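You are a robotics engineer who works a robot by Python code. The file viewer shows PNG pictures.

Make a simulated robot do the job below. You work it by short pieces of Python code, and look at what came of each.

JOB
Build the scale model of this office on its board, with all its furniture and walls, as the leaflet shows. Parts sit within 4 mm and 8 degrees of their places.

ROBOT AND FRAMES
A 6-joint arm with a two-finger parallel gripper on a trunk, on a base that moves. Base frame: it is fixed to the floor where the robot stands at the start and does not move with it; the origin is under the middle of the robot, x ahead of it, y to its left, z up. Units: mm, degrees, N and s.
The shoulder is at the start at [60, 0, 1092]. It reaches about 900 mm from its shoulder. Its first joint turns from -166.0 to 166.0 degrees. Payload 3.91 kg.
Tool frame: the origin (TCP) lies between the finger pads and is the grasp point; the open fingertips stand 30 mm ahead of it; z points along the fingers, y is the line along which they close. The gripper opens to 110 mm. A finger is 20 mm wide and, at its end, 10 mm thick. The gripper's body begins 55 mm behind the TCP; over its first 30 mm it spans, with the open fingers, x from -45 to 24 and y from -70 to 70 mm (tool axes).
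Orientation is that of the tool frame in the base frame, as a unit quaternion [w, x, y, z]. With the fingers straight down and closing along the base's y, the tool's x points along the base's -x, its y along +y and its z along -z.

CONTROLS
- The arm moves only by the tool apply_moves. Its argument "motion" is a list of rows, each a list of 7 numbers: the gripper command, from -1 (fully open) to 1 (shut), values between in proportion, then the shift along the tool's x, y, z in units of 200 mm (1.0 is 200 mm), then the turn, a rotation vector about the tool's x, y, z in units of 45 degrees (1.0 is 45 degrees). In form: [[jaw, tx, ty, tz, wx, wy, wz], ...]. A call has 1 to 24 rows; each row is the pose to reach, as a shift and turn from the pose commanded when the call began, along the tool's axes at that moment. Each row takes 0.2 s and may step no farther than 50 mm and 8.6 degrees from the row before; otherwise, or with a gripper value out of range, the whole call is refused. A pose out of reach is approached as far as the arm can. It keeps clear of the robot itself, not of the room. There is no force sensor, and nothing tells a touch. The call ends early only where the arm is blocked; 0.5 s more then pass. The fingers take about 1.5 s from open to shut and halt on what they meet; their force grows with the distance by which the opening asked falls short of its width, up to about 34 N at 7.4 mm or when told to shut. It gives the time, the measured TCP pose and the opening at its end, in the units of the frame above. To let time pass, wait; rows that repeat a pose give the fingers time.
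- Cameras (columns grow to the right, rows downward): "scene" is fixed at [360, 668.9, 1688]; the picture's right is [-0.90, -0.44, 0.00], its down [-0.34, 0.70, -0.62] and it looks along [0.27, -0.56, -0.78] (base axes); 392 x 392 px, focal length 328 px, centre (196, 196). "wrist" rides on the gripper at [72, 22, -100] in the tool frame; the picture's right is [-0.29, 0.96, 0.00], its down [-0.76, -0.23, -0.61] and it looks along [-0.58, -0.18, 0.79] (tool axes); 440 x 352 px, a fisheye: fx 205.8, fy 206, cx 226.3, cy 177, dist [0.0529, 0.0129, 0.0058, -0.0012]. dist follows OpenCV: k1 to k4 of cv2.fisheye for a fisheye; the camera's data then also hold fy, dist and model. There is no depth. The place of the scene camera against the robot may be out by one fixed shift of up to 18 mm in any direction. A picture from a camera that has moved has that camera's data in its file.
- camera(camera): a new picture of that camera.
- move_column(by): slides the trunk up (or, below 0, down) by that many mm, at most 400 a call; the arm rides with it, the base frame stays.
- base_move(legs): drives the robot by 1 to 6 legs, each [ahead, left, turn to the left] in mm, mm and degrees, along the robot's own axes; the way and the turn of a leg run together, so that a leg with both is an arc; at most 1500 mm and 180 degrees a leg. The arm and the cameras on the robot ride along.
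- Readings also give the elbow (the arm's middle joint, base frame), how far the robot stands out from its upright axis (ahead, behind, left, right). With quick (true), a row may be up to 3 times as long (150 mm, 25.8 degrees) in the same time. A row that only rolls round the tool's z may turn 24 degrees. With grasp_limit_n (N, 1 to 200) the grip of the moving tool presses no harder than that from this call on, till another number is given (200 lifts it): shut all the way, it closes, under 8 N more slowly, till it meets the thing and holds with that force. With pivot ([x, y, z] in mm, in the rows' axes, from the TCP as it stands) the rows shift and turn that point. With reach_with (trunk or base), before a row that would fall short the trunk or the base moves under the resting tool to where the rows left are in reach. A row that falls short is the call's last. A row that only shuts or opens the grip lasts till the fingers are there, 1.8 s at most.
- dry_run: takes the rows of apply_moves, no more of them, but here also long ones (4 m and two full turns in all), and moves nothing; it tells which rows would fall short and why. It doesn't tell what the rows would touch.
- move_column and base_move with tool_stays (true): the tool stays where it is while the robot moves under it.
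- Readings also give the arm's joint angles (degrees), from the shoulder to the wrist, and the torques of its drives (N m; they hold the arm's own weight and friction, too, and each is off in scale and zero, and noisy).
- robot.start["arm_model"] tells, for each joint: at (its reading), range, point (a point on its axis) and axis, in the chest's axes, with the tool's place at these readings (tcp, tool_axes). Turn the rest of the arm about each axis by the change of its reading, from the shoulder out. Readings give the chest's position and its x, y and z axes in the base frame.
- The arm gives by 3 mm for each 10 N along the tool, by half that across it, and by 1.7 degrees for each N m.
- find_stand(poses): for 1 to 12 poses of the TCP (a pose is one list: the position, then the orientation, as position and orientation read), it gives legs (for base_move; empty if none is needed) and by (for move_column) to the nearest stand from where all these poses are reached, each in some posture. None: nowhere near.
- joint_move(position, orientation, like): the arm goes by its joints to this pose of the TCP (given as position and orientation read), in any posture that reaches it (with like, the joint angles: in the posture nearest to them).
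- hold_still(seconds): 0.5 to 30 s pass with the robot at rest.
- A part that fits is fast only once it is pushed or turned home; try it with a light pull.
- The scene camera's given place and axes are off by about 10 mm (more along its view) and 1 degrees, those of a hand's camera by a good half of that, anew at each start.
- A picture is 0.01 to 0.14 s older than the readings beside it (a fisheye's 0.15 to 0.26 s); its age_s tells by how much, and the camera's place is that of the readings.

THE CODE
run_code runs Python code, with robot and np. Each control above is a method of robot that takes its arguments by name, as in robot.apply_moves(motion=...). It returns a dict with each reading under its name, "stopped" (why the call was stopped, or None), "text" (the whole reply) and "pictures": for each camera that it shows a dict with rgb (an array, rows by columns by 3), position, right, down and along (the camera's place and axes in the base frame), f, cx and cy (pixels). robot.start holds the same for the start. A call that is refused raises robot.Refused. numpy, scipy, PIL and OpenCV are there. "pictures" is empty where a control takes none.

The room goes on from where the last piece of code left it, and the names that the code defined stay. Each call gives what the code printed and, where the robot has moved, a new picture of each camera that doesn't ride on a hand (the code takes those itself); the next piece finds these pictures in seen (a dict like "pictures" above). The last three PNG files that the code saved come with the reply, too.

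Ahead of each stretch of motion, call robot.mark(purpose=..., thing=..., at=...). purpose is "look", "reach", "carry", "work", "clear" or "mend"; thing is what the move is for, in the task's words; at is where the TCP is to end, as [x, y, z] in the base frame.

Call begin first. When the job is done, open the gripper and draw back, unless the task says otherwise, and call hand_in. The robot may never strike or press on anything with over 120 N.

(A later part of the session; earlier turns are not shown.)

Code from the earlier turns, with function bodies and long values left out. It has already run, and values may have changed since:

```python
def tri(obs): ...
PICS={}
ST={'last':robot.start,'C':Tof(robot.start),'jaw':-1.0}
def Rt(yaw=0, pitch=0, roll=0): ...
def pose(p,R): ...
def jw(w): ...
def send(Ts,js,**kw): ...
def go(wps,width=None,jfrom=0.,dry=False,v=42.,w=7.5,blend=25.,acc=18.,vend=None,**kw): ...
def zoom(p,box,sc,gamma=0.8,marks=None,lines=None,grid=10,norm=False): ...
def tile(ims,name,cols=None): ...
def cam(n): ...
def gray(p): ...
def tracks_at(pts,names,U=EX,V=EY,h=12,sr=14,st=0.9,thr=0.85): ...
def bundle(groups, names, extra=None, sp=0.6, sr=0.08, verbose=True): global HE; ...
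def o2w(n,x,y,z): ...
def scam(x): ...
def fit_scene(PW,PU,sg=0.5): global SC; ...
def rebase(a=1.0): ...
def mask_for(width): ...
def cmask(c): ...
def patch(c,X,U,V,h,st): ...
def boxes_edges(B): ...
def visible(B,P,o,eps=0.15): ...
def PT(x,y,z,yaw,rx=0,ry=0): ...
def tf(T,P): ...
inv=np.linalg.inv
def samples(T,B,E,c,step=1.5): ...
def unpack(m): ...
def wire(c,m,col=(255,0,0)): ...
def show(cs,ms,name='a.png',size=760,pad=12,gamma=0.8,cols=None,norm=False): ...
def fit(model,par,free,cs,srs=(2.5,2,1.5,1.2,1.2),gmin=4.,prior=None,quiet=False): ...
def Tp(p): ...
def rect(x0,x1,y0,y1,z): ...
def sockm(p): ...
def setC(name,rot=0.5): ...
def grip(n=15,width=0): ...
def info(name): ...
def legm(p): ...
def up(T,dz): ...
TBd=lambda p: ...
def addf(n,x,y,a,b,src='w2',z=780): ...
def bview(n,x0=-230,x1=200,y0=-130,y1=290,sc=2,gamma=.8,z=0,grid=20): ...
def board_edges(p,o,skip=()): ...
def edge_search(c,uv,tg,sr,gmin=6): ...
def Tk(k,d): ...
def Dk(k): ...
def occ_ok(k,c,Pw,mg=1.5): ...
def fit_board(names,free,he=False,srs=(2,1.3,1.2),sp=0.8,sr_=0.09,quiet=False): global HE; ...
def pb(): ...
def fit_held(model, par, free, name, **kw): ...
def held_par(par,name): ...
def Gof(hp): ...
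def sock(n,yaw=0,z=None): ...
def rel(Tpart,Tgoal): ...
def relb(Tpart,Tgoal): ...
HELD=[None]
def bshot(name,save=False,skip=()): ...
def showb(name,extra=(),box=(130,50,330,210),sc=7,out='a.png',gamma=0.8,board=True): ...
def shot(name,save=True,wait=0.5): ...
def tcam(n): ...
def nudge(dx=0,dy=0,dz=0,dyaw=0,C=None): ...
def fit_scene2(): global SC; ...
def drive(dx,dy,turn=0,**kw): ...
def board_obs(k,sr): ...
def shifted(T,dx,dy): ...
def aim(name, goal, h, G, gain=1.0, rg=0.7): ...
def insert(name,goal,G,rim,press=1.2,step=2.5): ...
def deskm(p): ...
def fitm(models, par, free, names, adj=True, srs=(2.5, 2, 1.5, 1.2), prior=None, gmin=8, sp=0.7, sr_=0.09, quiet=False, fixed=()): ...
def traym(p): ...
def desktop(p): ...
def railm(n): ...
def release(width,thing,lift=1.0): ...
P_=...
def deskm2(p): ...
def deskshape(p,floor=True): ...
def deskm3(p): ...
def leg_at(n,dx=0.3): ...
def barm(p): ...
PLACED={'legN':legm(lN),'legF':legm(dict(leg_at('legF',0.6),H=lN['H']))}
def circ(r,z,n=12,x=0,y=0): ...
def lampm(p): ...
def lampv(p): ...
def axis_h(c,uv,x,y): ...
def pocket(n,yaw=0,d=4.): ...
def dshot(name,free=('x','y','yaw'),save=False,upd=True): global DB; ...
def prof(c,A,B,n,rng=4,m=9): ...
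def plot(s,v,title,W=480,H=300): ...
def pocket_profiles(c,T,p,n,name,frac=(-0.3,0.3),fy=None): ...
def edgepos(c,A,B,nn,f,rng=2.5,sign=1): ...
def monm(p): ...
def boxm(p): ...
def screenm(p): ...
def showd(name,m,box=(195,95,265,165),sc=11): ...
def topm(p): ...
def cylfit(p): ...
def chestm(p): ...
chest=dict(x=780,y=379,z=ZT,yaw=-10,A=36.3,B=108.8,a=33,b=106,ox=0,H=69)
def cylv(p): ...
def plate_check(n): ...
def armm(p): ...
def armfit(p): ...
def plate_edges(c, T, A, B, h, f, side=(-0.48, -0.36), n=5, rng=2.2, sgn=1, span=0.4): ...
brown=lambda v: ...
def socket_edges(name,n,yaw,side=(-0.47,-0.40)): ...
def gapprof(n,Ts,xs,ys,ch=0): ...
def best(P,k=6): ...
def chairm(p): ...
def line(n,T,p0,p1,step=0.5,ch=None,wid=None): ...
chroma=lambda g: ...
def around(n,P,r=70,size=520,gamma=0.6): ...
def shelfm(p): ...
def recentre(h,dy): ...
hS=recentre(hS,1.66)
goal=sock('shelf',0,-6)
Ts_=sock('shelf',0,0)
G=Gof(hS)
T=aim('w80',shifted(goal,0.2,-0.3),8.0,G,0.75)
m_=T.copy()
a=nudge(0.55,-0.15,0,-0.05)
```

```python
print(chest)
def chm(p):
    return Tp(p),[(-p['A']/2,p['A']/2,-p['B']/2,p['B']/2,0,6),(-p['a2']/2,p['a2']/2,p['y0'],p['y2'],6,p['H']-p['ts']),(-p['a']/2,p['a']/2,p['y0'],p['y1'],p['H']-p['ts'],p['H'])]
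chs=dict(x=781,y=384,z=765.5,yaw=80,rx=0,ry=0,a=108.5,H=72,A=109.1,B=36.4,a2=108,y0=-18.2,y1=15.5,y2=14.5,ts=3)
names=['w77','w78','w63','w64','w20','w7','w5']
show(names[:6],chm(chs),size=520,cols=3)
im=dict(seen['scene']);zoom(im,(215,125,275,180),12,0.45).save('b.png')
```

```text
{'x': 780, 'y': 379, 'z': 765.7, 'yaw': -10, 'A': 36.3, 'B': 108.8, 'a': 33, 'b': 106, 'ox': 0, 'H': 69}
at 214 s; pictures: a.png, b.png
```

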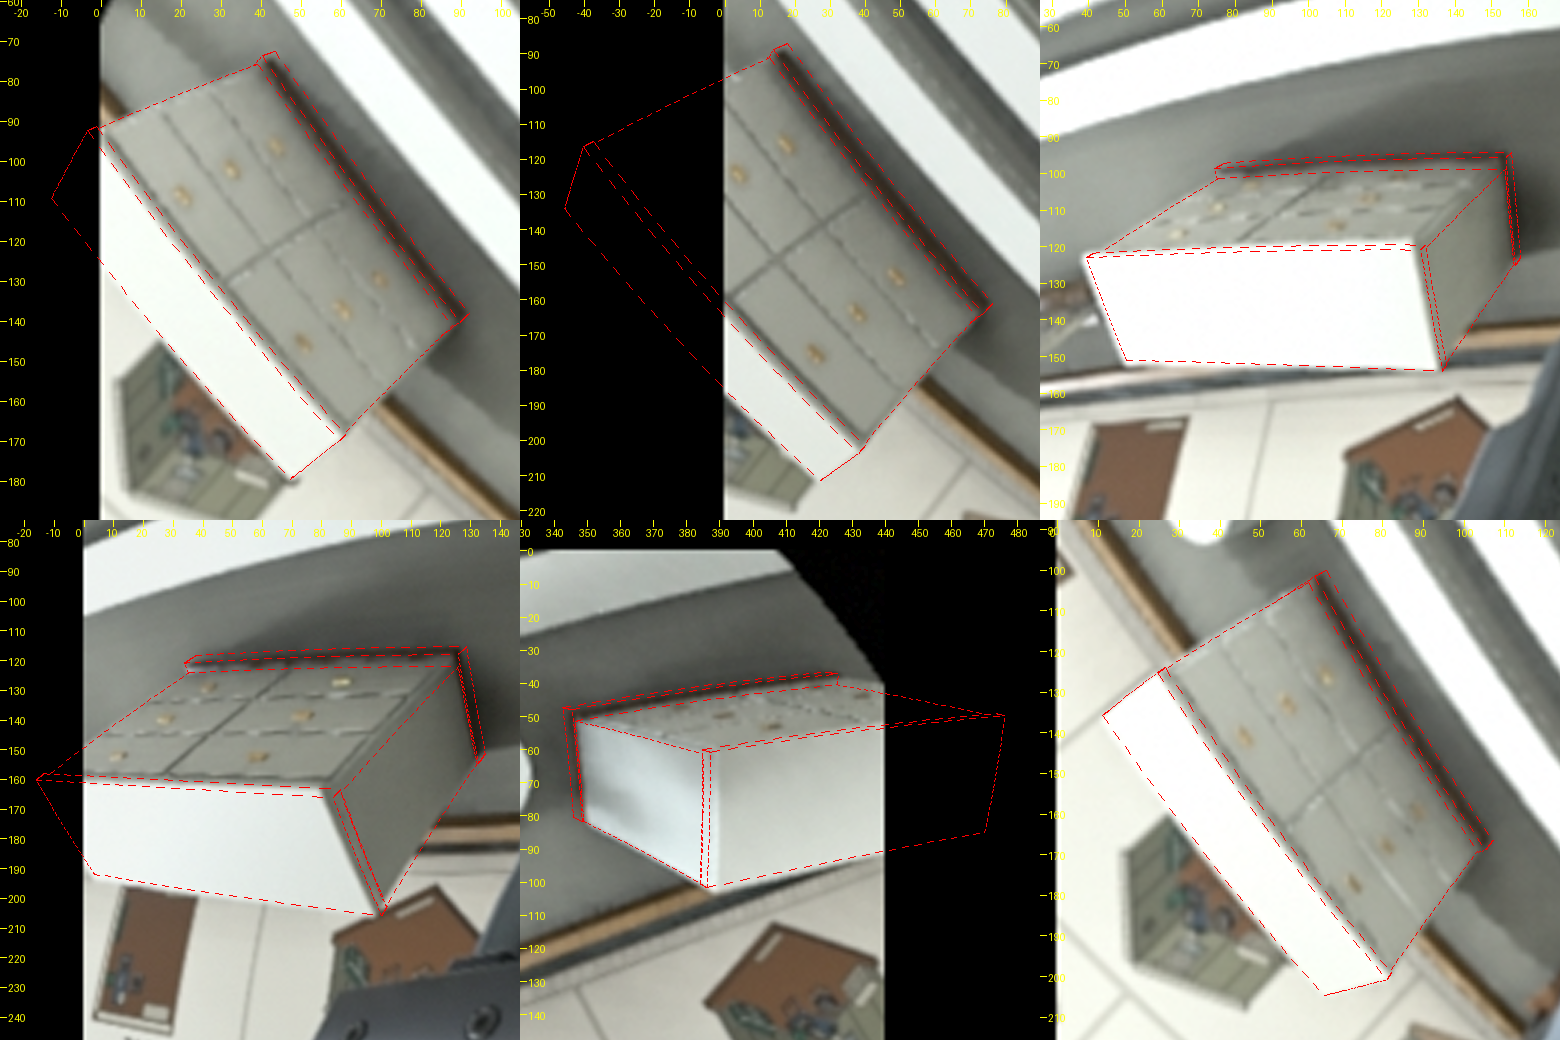

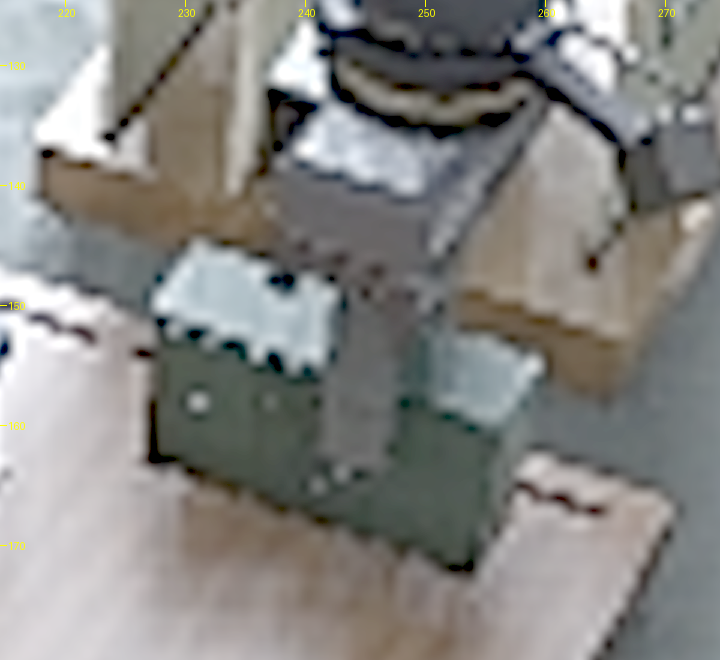

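```python
chs=fit(chm,chs,['x','y','yaw','a','H','y0','y1','y2','a2'],names,srs=(2.5,2,1.5,1.2),prior={'y0':1,'y1':1})
for obs in ([('w77',(21,109)),('w63',(64.5,116)),('w64',(11.5,152.5)),('w7',(46.5,141.5))],[('w77',(50.5,145.5)),('w63',(103.5,114)),('w64',(59,153)),('w7',(73.5,177))]):
    X,e=tri([(cam(n),uv) for n,uv in obs]);print(tf(inv(Tp(chs)),X),e)
show(names[:6],chm(chs),size=520,cols=3)
```

```text
x=783.05(0.10) y=383.44(0.09) yaw=80.99(0.08) a=105.82(0.34) H=73.05(0.12) y0=-16.34(0.17) y1=19.63(0.15) y2=18.10(0.13) a2=107.07(0.22) n [321, 316, 426, 428, 330, 347, 91] res 0.33858390937839195
[[-25.33  19.87  61.4 ]] [1.0, 0.5, 0.8, 0.5]
[[26.28 20.31 61.99]] [1.5, 3.2, 1.7, 1.2]
at 214 s; pictures: a.png
```

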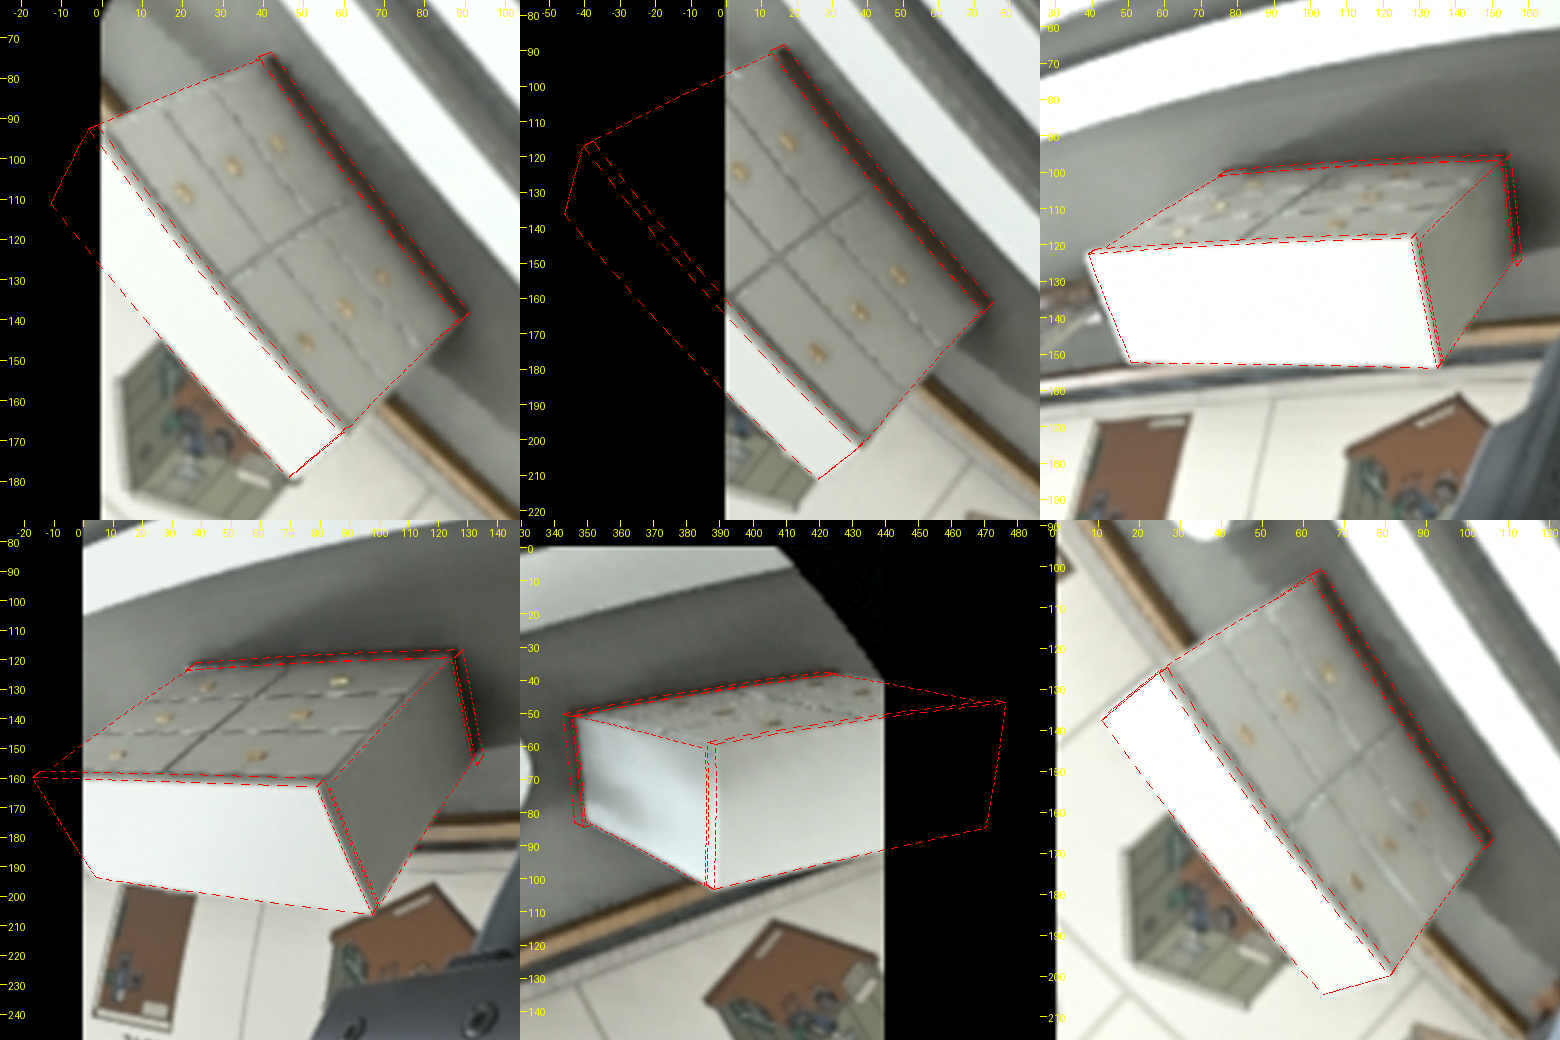

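```python
chs=recentre(chs,1.7);chs.update(a=108,a2=107.5)
PLACED['shelf']=(goal.copy(),shelfm(hS)[1]);HELD[0]=None
release(50,'green shelf')
pg=tf(Tp(chs),(-10,0,chs['H']+5))[0];Tg=pose(pg,Rt(chs['yaw']))
robot.mark(purpose='reach',thing='white chest',at=list(pg.round()))
C=ST['C']
go([up(C,62),pose([700,250,935],Rt(66)),up(Tg,75),up(Tg,48)],width=58,jfrom=0.25,v=48,blend=30)
shot('w84');info('w84')
_=fitm([traym,railm('r1'),railm('r2')],P_,[],['w84'])
ch2=fit(chm,chs,['x','y','yaw','a','y0','y1'],['w84','w63','w64','w20'],srs=(2.5,2,1.5,1.2),prior={'y0':1,'y1':1})
show(['w84'],chm(ch2),size=1000,pad=10)
```

```text
t 215.0 pos [591.5, -207.8, 861.2] err [-2.41 -0.11 -1.43] rot [ 0.24 -0.09 -0.04] w 49.7 stop None 
   q [44.2, 59.8, 0.0, 69.3, 0.2, 51.0, -42.3] tq [0.45, -20.25, -0.25, -5.46, -0.01, 0.1, -0.04] chest [141.6, 168.6, 1092.0]
t 219.3 pos [778.5, 374.7, 891.8] err [-1.31  0.87  0.25] rot [-0.09 -0.07  0.09] w 57.6 stop None 
   q [-19.4, 65.8, 0.0, 49.6, -0.1, 64.5, -61.4] tq [0.28, -22.71, -0.31, -6.58, -0.04, 0.06, -0.06] chest [143.7, 170.8, 1090.4]
w84 fused-cmd [-1.49  0.65 -0.48] [-0.09 -0.08 -0.07]
 res 0.08
   w84 646 [ 1.07 -0.02  0.34  0.01 -0.02  0.08]
x=781.47(0.06) y=384.06(0.07) yaw=81.08(0.06) a=105.42(0.18) y0=-17.80(0.10) y1=18.34(0.09) n [472, 344, 474, 328] res 0.2816072434477116
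at 220 s; pictures: scene, w84.png, a.png
```

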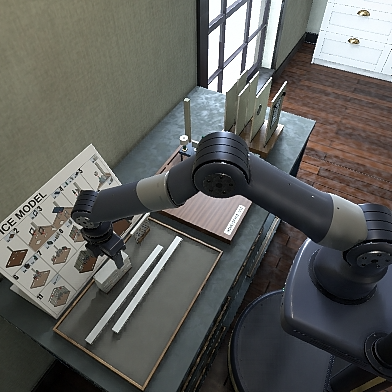

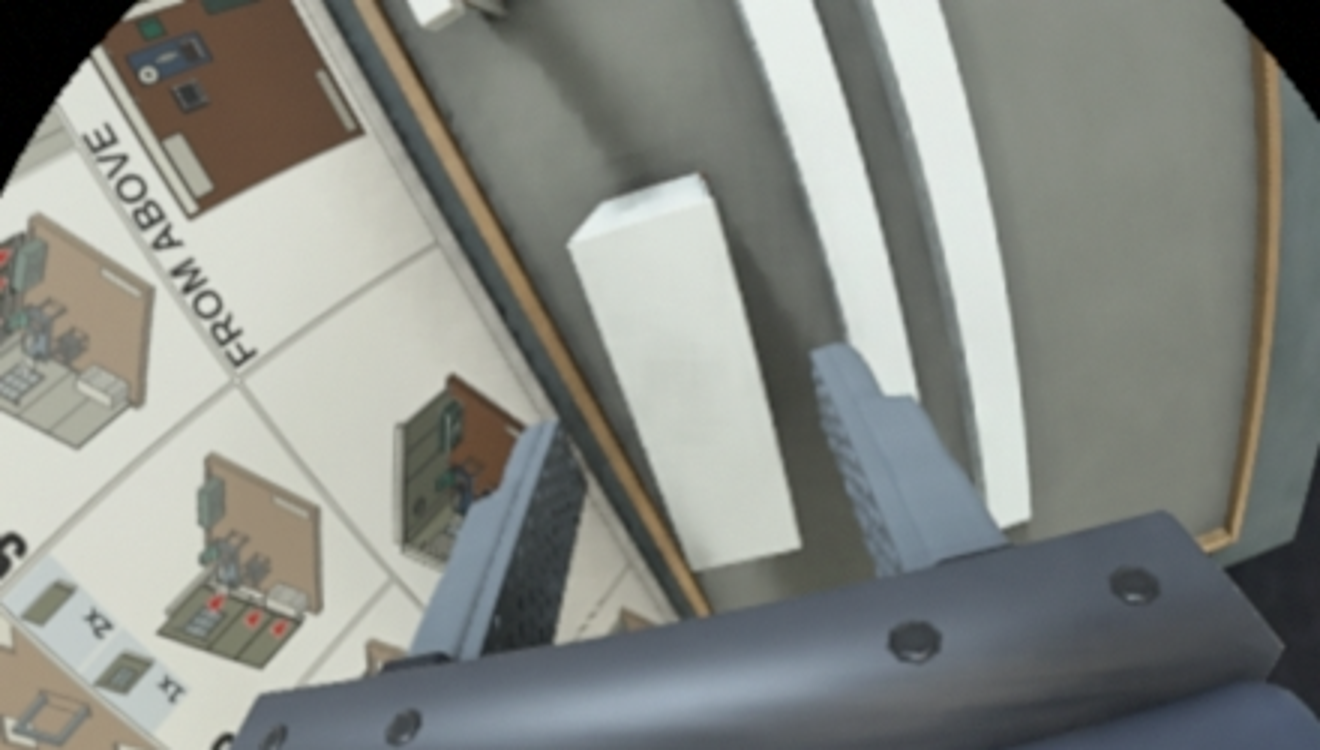

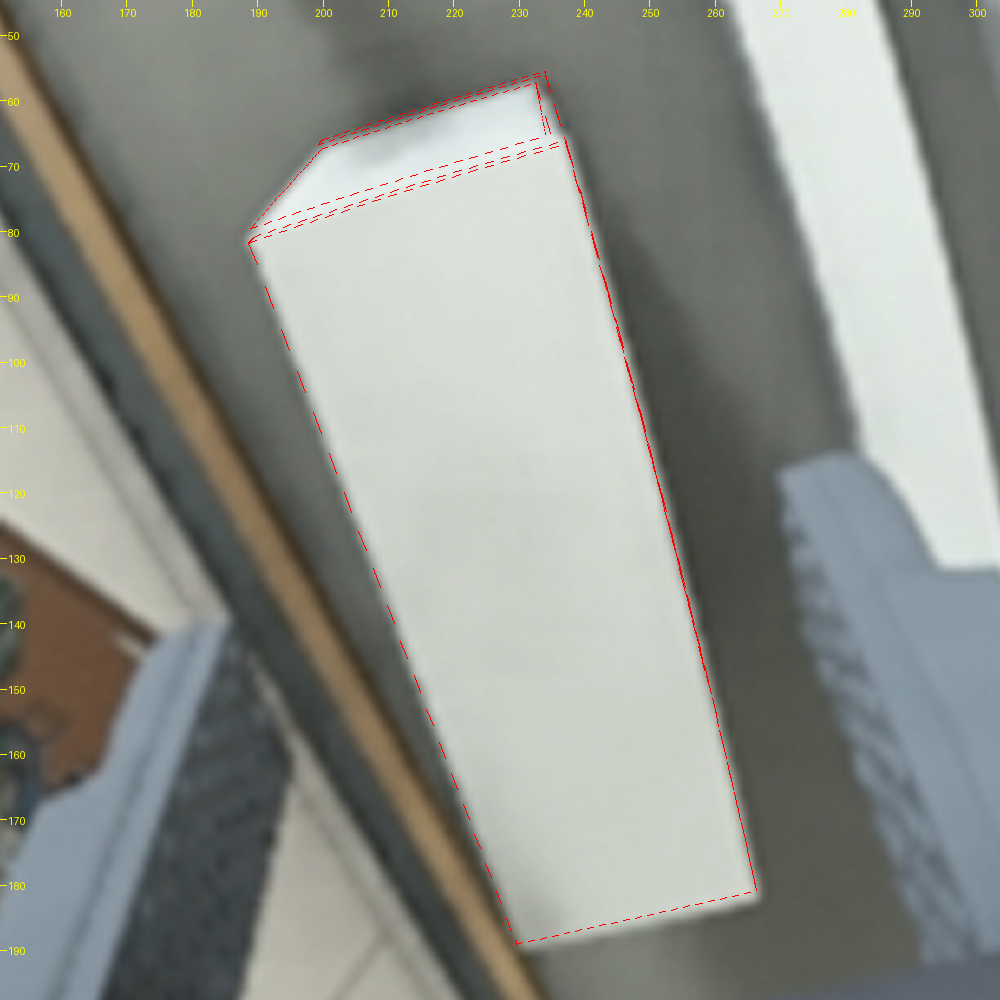

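```python
def chm(p):
    return Tp(p),[(-p['A']/2,p['A']/2,-p['B']/2,p['B']/2,0,6),(-p['a']/2,p['a']/2,p['y0'],p['y2'],6,p['H']-p['ts']),(-p['a']/2,p['a']/2,p['y0'],p['y1'],p['H']-p['ts'],p['H'])]
ch2.update(a=108)
ch2=fit(chm,ch2,['x','y','yaw','a','H','y0','y1'],['w84','w63','w64','w20','w77'],srs=(2.5,2,1.5,1.2),prior={'y0':1,'y1':1})
pg=tf(Tp(ch2),(-9,0.2,ch2['H']+5))[0];Tg=pose(pg,Rt(ch2['yaw']))
go([aim('w84',Tg,0,np.eye(4),0.7)],width=52,v=25)
shot('w85',False);info('w85')
_=fitm([traym,railm('r1'),railm('r2')],P_,[],['w85'])
ch3=fit(chm,ch2,['x','y','yaw'],['w85'],srs=(2.5,2,1.5,1.2))
hK=held_par(ch3,'w85');print({k:round(float(hK[k]),2) for k in ('x','y','z','yaw','rx','ry')})
show(['w85'],chm(ch3),size=1000,pad=10)
```

```text
x=781.80(0.07) y=384.14(0.07) yaw=81.10(0.06) a=106.37(0.16) H=73.66(0.10) y0=-17.25(0.11) y1=18.75(0.08) n [415, 370, 470, 324, 315] res 0.2773457054624852
t 220.9 pos [780.5, 374.3, 842.5] err [ 0.12 -0.11 -1.8 ] rot [-0.31 -0.14 -0.06] w 51.9 stop None 
   q [-19.5, 70.9, 0.0, 48.4, -0.2, 60.6, -61.2] tq [0.06, -23.69, -0.24, -5.88, -0.06, -0.09, -0.05] chest [143.7, 170.9, 1090.5]
w85 fused-cmd [ 0.79 -0.03 -1.98] [-0.22 -0.12 -0.12]
 res 0.14
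   w85 493 [ 0.02  0.02  0.45 -0.01  0.02  0.06]
x=781.98(0.06) y=384.29(0.05) yaw=81.04(0.11) n [373] res 0.11044929343107161
{'x': 10.1, 'y': 0.84, 'z': -77.24, 'yaw': 0.04, 'rx': 0.05, 'ry': -0.16}
at 221 s; pictures: scene, a.png
```

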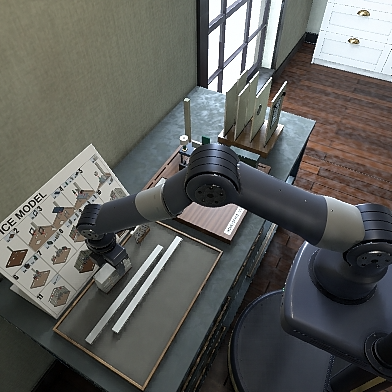

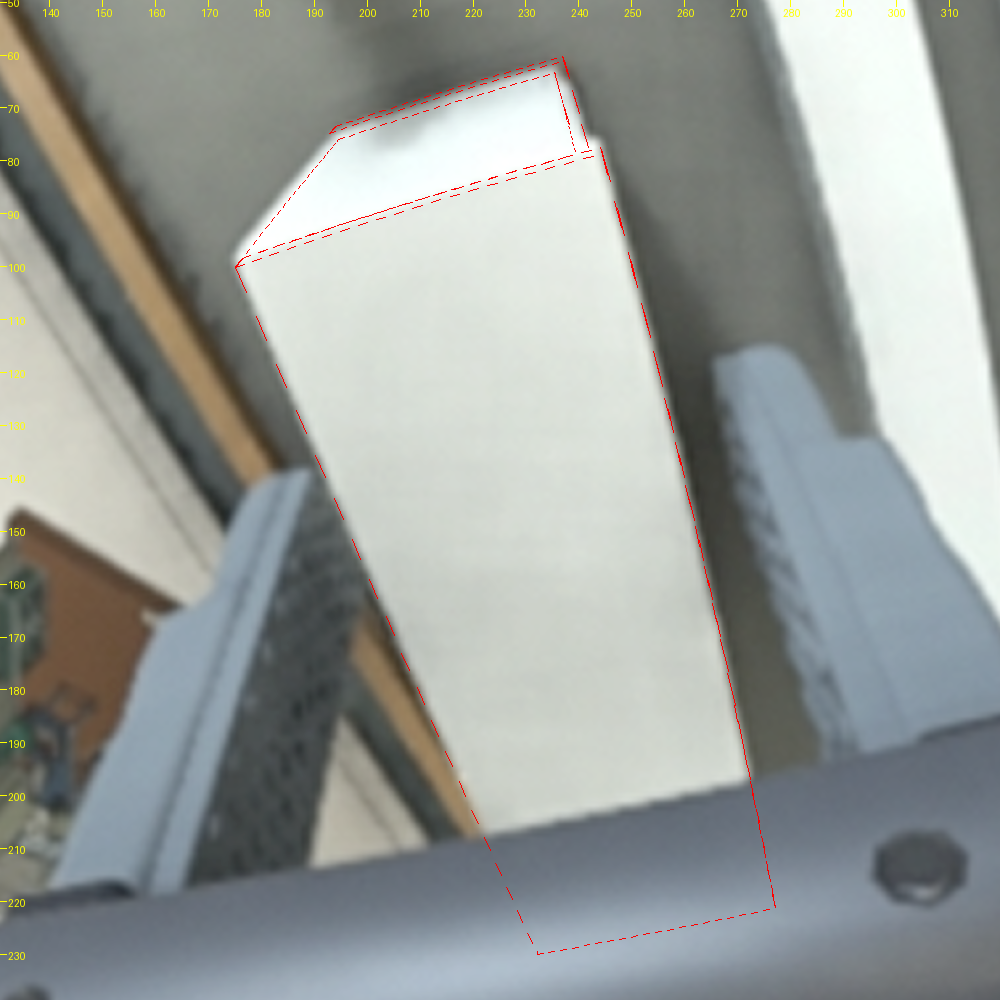

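```python
C=ST['C'];T=pose(C[:3,3]+1.1*C[:3,1],C[:3,:3])
send([T,T],[jw(44),jw(0)],grasp_limit_n=25)
shot('w86',False);info('w86')
hK.update(y=-0.75,yaw=0,rx=0,ry=-0.1)
hK,c_=fit_held(chm,hK,['x','y'],'w86',srs=(2,1.5,1.2))
show([c_],chm(hK),size=1000,pad=10)
T=Tp(hK)
line(c_,T,(-59,-12,0),(-51,-12,0),wid=(0,2,0));line(c_,T,(-59,8,0),(-51,8,0),wid=(0,4,0))
line(c_,T,(-58,0,hK['H']),(-50,0,hK['H']),wid=(0,4,0))
line(c_,T,(-54,-21,15),(-54,-13,15),wid=(0,0,4));line(c_,T,(-54,-21,55),(-54,-13,55),wid=(0,0,4))
line(c_,T,(-45,-21,hK['H']),(-45,-13,hK['H']),wid=(4,0,0));line(c_,T,(-45,15,hK['H']),(-45,23,hK['H']),wid=(4,0,0))
zoom(c_,(185,52,255,102),14,0.6).save('b.png');print(hK)
```

```text
t 222.7 pos [777.9, 374.8, 841.6] err [-1.39  0.22 -2.71] rot [-0.15 -0.15  0.02] w 35.8 stop None 
   q [-19.4, 70.7, 0.0, 48.9, -0.1, 60.3, -61.4] tq [-0.22, -23.36, -0.2, -6.25, -0.1, 0.04, -0.04] chest [143.7, 170.9, 1090.4]
w86 fused-cmd [-0.79  0.65 -2.41] [-0.11 -0.01 -0.08]
x=9.78(0.06) y=-0.54(0.07) n [263] res 0.29970540574687227
-59.0:92 -58.5:90 -58.0:88 -57.5:85 -57.0:84 -56.5:83 -56.0:81 -55.5:79 -55.0:76 -54.5:79 -54.0:93 -53.5:118 -53.0:147 -52.5:166 -52.0:173 -51.5:176 -51.0:177
-59.0:87 -58.5:85 -58.0:83 -57.5:81 -57.0:79 -56.5:79 -56.0:78 -55.5:76 -55.0:73 -54.5:78 -54.0:98 -53.5:130 -53.0:163 -52.5:184 -52.0:194 -51.5:198 -51.0:201
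-58.0:223 -57.5:227 -57.0:229 -56.5:230 -56.0:231 -55.5:232 -55.0:234 -54.5:237 -54.0:231 -53.5:216 -53.0:207 -52.5:206 -52.0:207 -51.5:207 -51.0:206 -50.5:205 -50.0:204
-21.0:98 -20.5:96 -20.0:95 -19.5:96 -19.0:102 -18.5:114 -18.0:130 -17.5:150 -17.0:169 -16.5:183 -16.0:194 -15.5:200 -15.0:203 -14.5:204 -14.0:202 -13.5:198 -13.0:195
-21.0:101 -20.5:100 -20.0:97 -19.5:95 -19.0:99 -18.5:111 -18.0:132 -17.5:160 -17.0:189 -16.5:213 -16.0:229 -15.5:236 -15.0:237 -14.5:237 -14.0:236 -13.5:235 -13.0:233
-21.0:57 -20.5:62 -20.0:67 -19.5:74 -19.0:80 -18.5:82 -18.0:83 -17.5:102 -17.0:149 -16.5:193 -16.0:204 -15.5:203 -15.0:201 -14.5:201 -14.0:201 -13.5:201 -13.0:201
15.0:207 15.5:207 16.0:208 16.5:208 17.0:209 17.5:211 18.0:205 18.5:162 19.0:90 19.5:50 20.0:51 20.5:54 21.0:57 21.5:60 22.0:64 22.5:69 23.0:75
{'x': 9.778898569413583, 'y': -0.5401948034556535, 'z': np.float64(-77.24029406103045), 'yaw': 0, 'rx': 0, 'ry': -0.1, 'a': 106.37110635420915, 'H': 73.66431706016684, 'A': 109.1, 'B': 36.4, 'a2': 107.5, 'y0': -17.252060806893617, 'y1': 18.74778063744502, 'y2': 16.399649830483693, 'ts': 3}
at 223 s; pictures: scene, a.png, b.png
```

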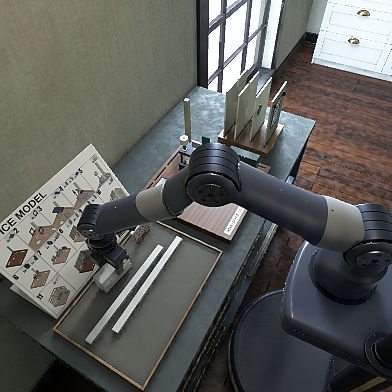

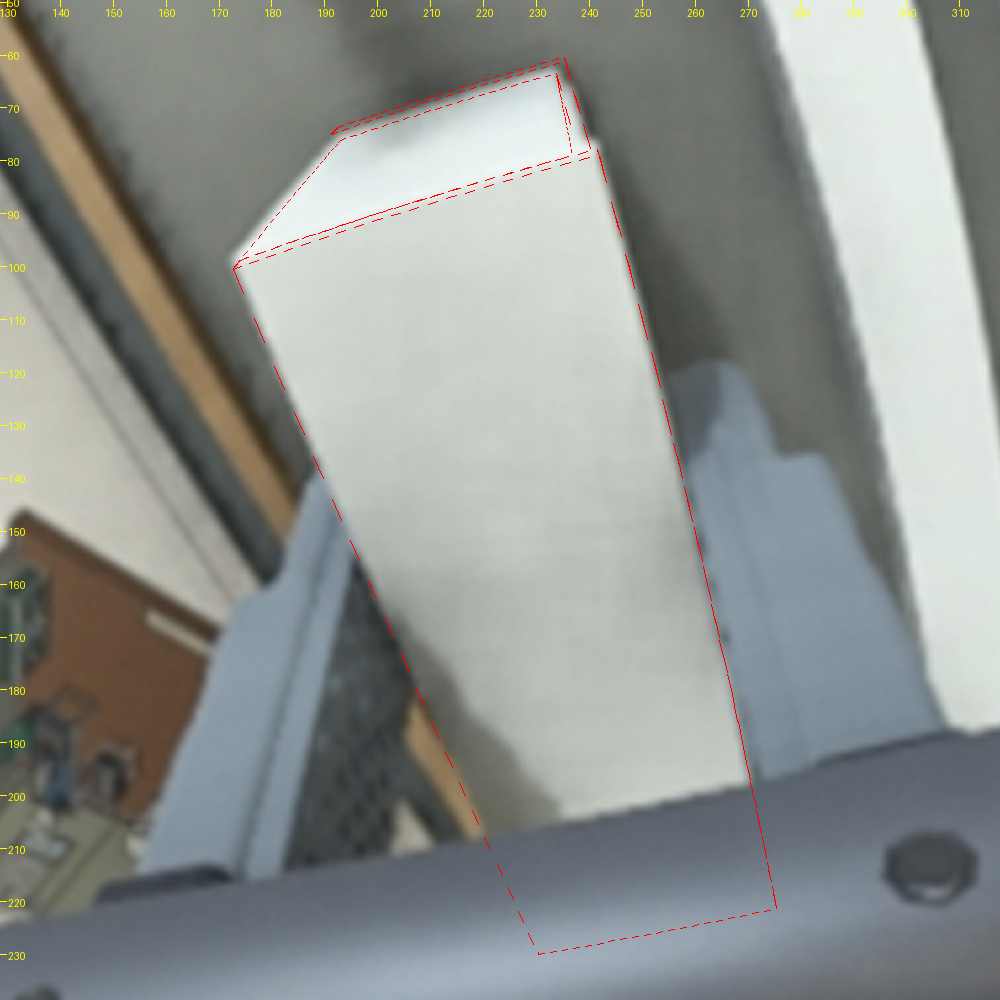

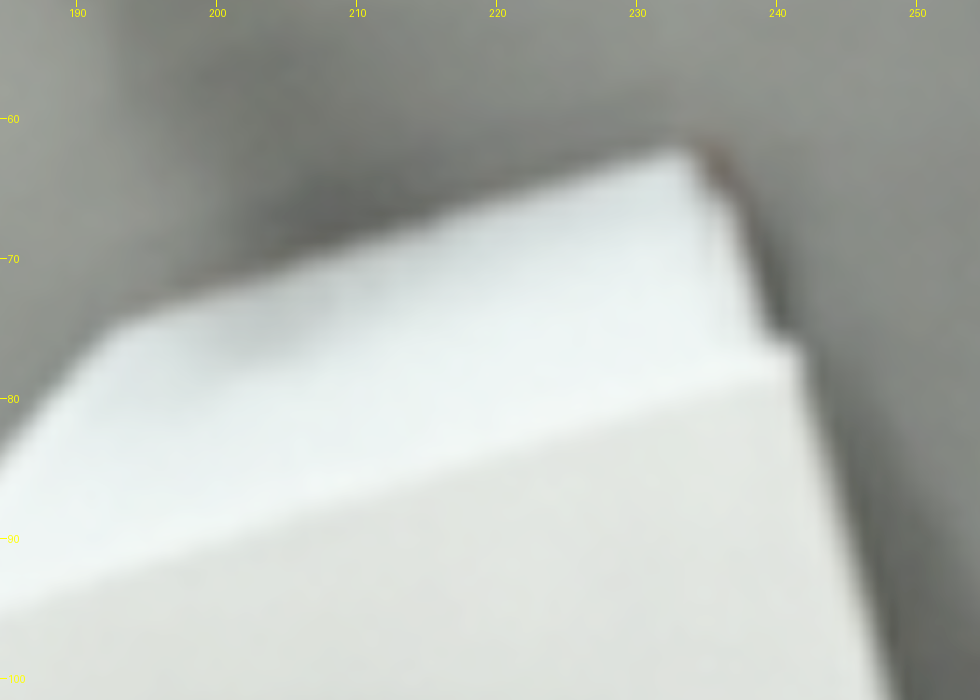

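```python
hK=recentre(hK,0.85);hK.update(x=hK['x']+0.25,a=108)
G=Gof(hK);goal=sock('chest',90,-6);Td=goal@inv(G);print(Td.round(2))
HELD[0]=(G,chm(hK)[1]);C=ST['C']
robot.mark(purpose='carry',thing='white chest',at=list(Td[:3,3].round()))
go([up(C,108),up(Td,90),up(Td,24)],v=48,blend=22)
bshot('w87',True,skip=('legN','legF'));print(relb(PICS['w87']['Tb']@G,goal))
showb('w87',extra=[(PICS['w87']['Tb']@G,chm(hK)[1])],box=(140,35,275,145),sc=10)
```

```text
[[ -0.03  -1.    -0.   840.07]
 [ -1.     0.03  -0.    21.78]
 [  0.     0.    -1.   859.46]
 [  0.     0.     0.     1.  ]]
t 226.9 pos [839.0, 21.9, 881.3] err [-1.07  0.12 -2.16] rot [ 0.02 -0.08 -0.39] w 35.8 stop None 
   q [13.1, 74.3, 0.0, 33.7, -0.1, 71.9, -100.6] tq [-0.1, -25.42, -0.27, -7.04, -0.15, -0.07, 0.02] chest [143.2, 168.6, 1092.3]
w87 fused-cmd [-1.01  0.32 -1.91] [ 0.01  0.   -0.38]
  board says [ 1.05 -0.6   0.91 -0.   -0.   -0.02]
[ 0.12 -0.26 23.    0.01  0.   -0.4 ]
at 227 s; pictures: scene, w87.png, a.png
```

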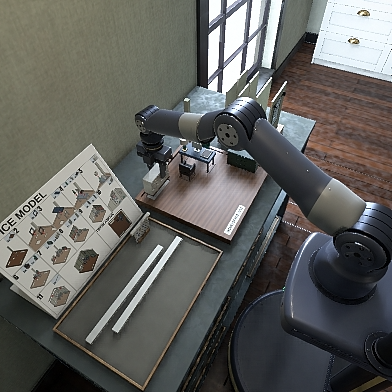

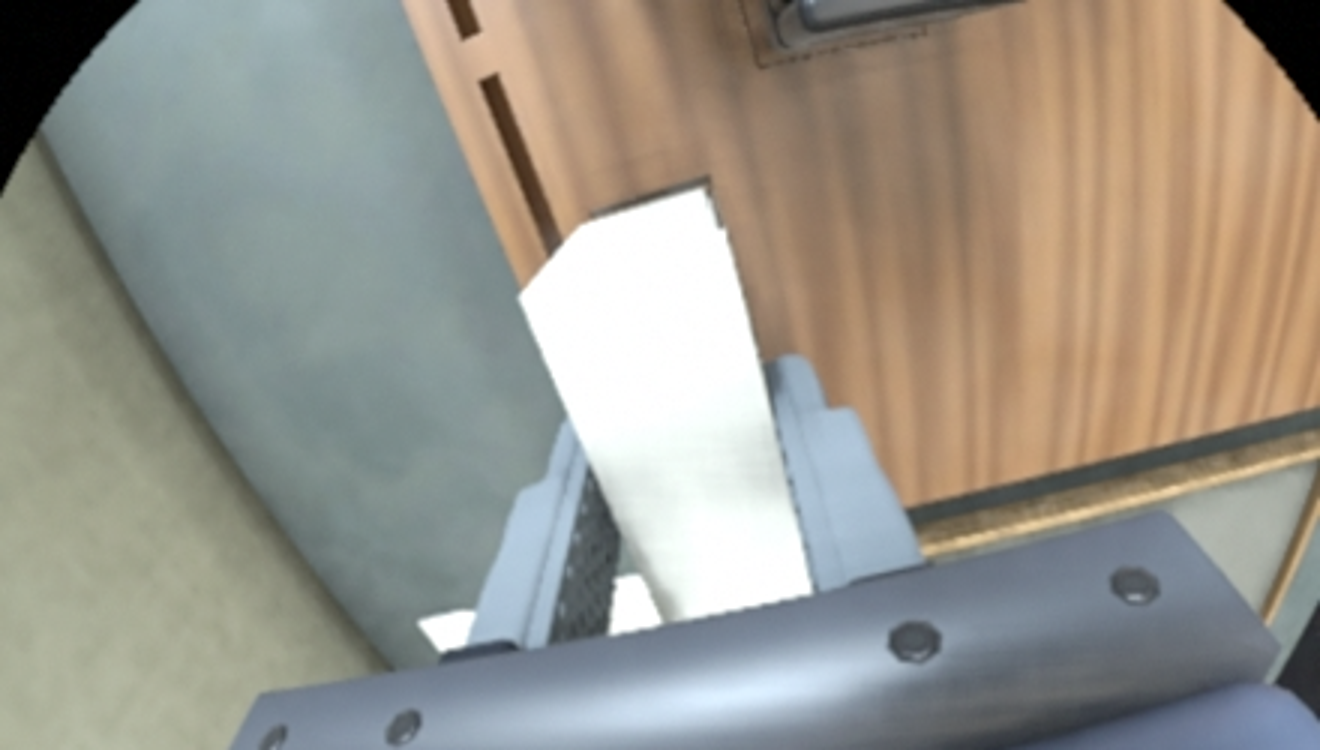

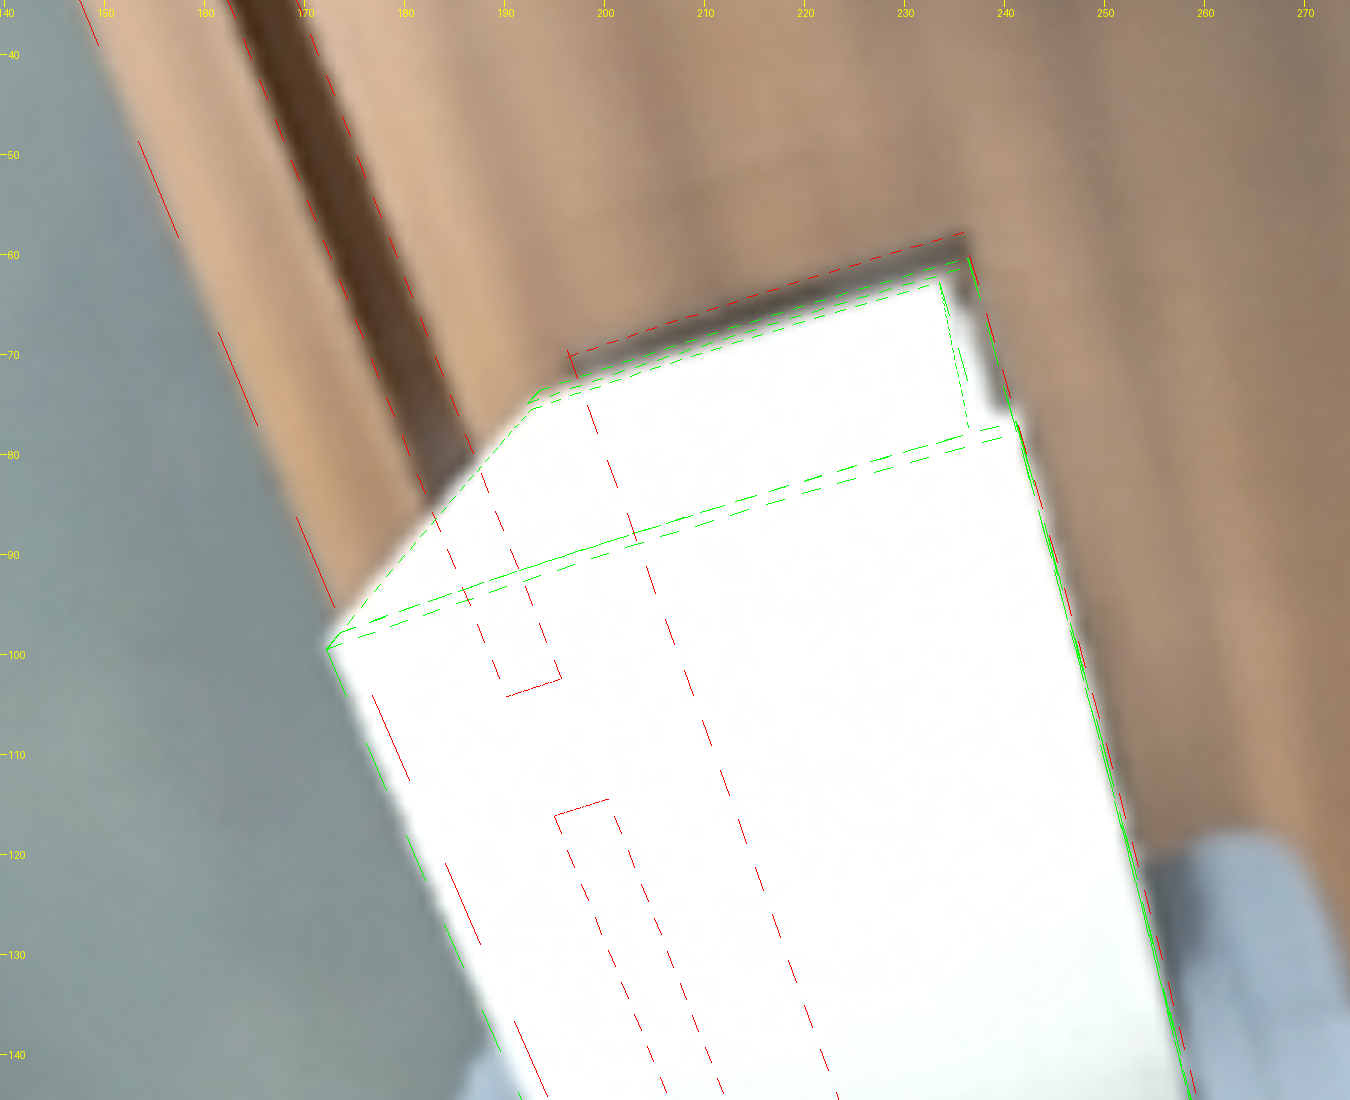

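```python
T=aim('w87',goal,8.3,G,0.7)
go([T],v=10)
bshot('w88',skip=('legN','legF'));print(relb(PICS['w88']['Tb']@G,goal))
tile([showb('w88',extra=[(PICS['w88']['Tb']@G,chm(hK)[1])],box=(165,45,265,125),sc=8,out=None),zoom(cam('w88'),(165,45,265,125),8,0.8)],'a.png')
```

```text
t 228.2 pos [838.1, 21.2, 866.3] err [-1.92 -0.77 -2.46] rot [ 0.03  0.08 -0.1 ] w 35.8 stop None 
   q [13.2, 75.6, 0.0, 33.5, -0.1, 70.9, -101.2] tq [0.29, -25.2, -0.34, -6.63, -0.09, -0.1, 0.02] chest [143.3, 168.5, 1092.3]
w88 fused-cmd [-1.56 -0.25 -2.28] [ 0.11  0.1  -0.16]
  board says [ 1.38 -1.33  1.29 -0.02 -0.01 -0.03]
[-0.31 -1.29  8.32  0.08  0.09  0.09]
at 229 s; pictures: scene, a.png
```

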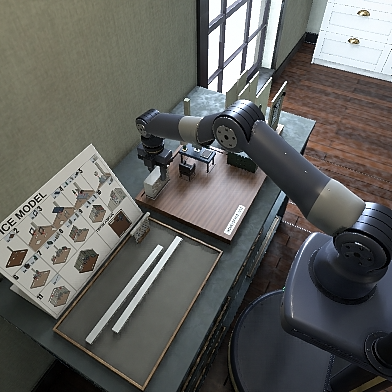

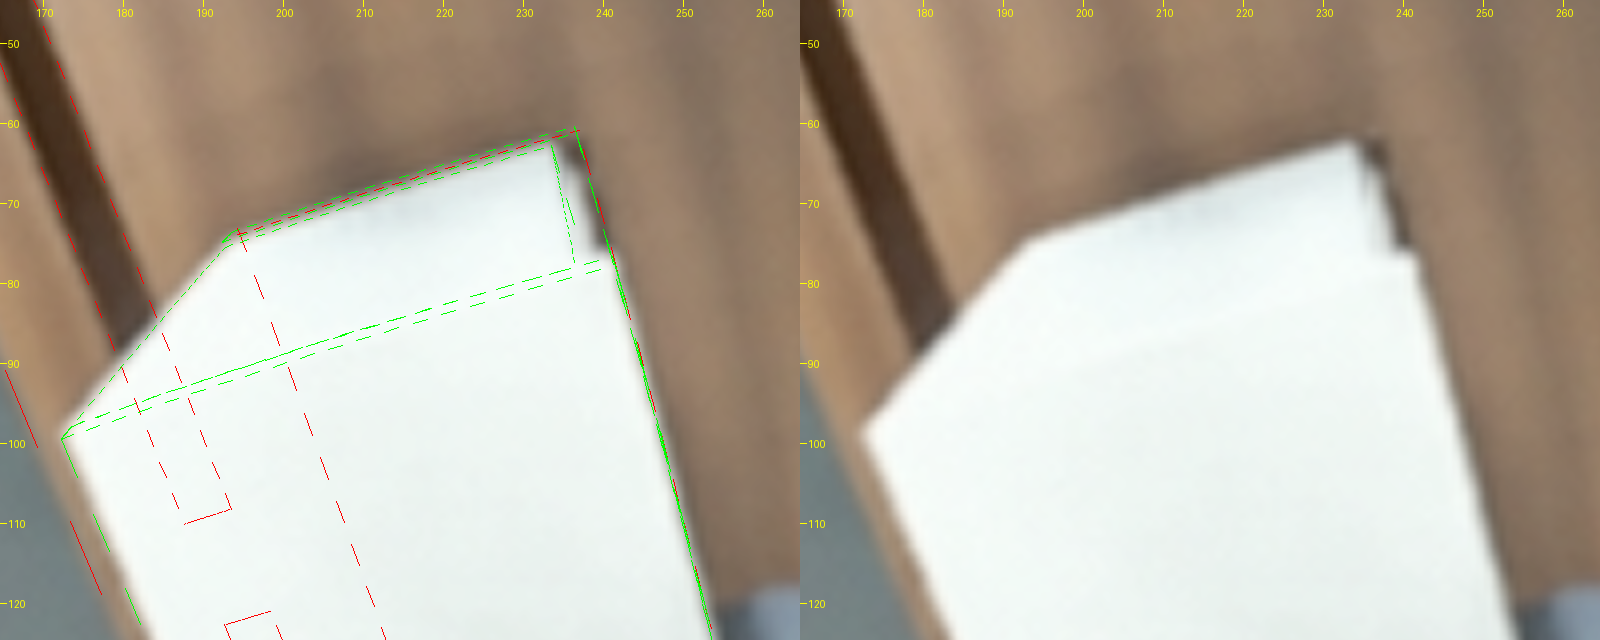

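```python
send([nudge(0.2,1.1,-1.0,-0.05)],[ST['jaw']])
bshot('w89',skip=('legN','legF'));print(relb(PICS['w89']['Tb']@G,goal))
tile([showb('w89',extra=[(PICS['w89']['Tb']@G,chm(hK)[1])],box=(165,45,265,125),sc=8,out=None),zoom(cam('w89'),(165,45,265,125),8,0.8)],'a.png')
```

```text
t 229.0 pos [838.4, 22.3, 866.3] err [-1.86 -0.76 -1.46] rot [ 0.03  0.08 -0.05] w 35.8 stop None 
   q [13.1, 75.7, 0.0, 33.4, -0.1, 70.8, -101.1] tq [-0.04, -25.17, -0.39, -7.35, -0.16, -0.08, 0.01] chest [143.3, 168.6, 1092.3]
w89 fused-cmd [-1.67 -0.98 -1.82] [ 0.04  0.07 -0.03]
  board says [ 1.52 -0.84  1.27  0.    0.   -0.04]
[-0.05 -0.49  7.76  0.03  0.07  0.17]
at 230 s; pictures: scene, a.png
```

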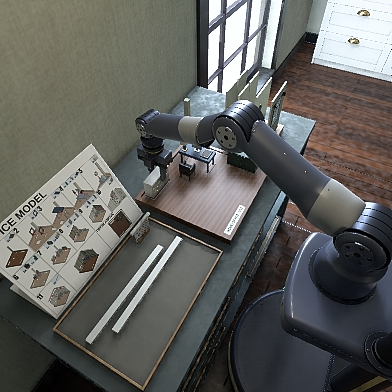

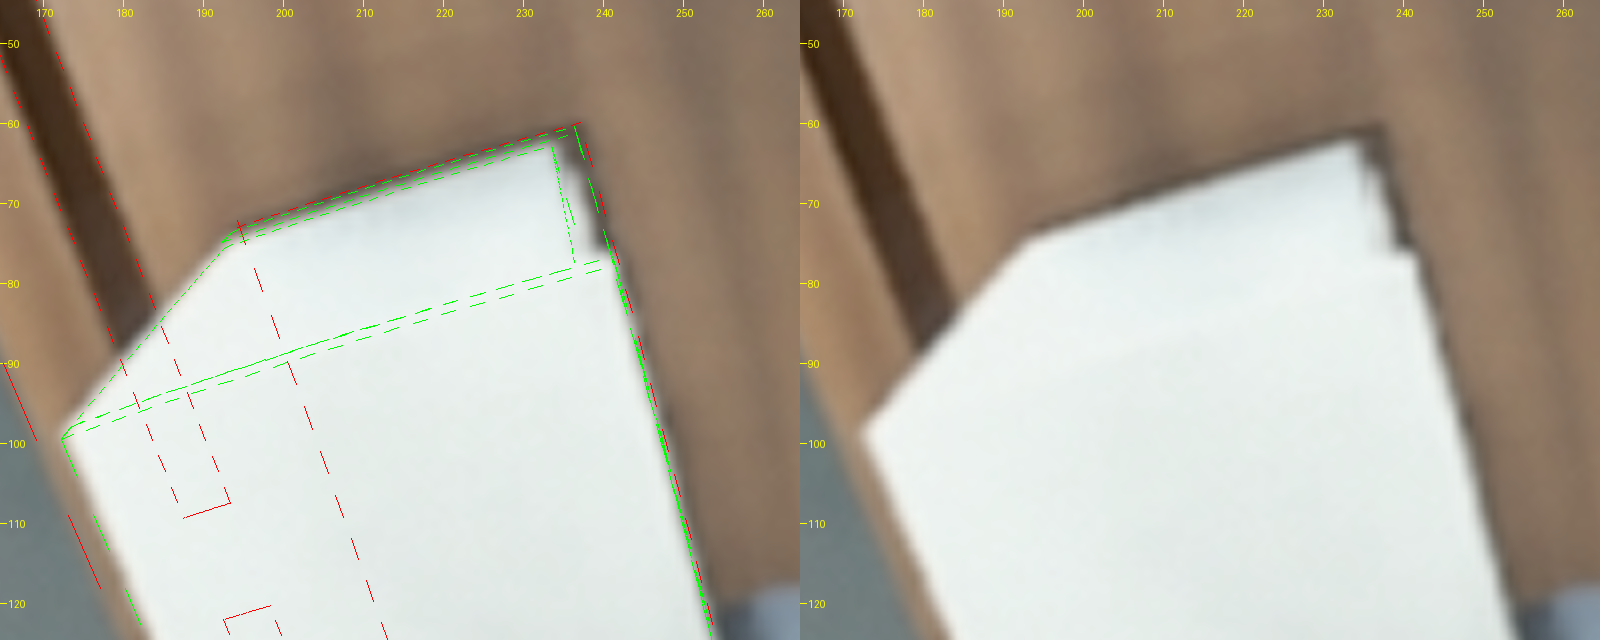

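```python
a=nudge(0,0.2,-0.8,-0.1)
send([a,up(a,-2),up(a,-4),up(a,-6),up(a,-7.9)],[ST['jaw']]*5)
bshot('w90',skip=('legN','legF'));print(relb(PICS['w90']['Tb']@G,goal))
tile([showb('w90',extra=[(PICS['w90']['Tb']@G,chm(hK)[1])],box=(165,45,265,125),sc=8,out=None),zoom(cam('w90'),(165,45,265,125),8,0.8)],'a.png')
```

```text
t 230.7 pos [838.3, 22.5, 860.3] err [-1.97 -0.76  1.24] rot [-0.21  0.17  0.05] w 35.8 stop None 
   q [13.0, 76.4, 0.0, 33.3, -0.3, 70.3, -101.0] tq [-1.03, -22.77, -0.27, -6.54, 0.33, -0.32, 0.0] chest [142.9, 168.6, 1092.4]
w90 fused-cmd [-1.69 -0.76  0.61] [-0.17  0.27  0.05]
  board says [ 1.62 -1.04  1.07 -0.01 -0.02 -0.04]
[-0.2  -0.57  1.26 -0.19  0.24  0.15]
at 231 s; pictures: scene, a.png
```

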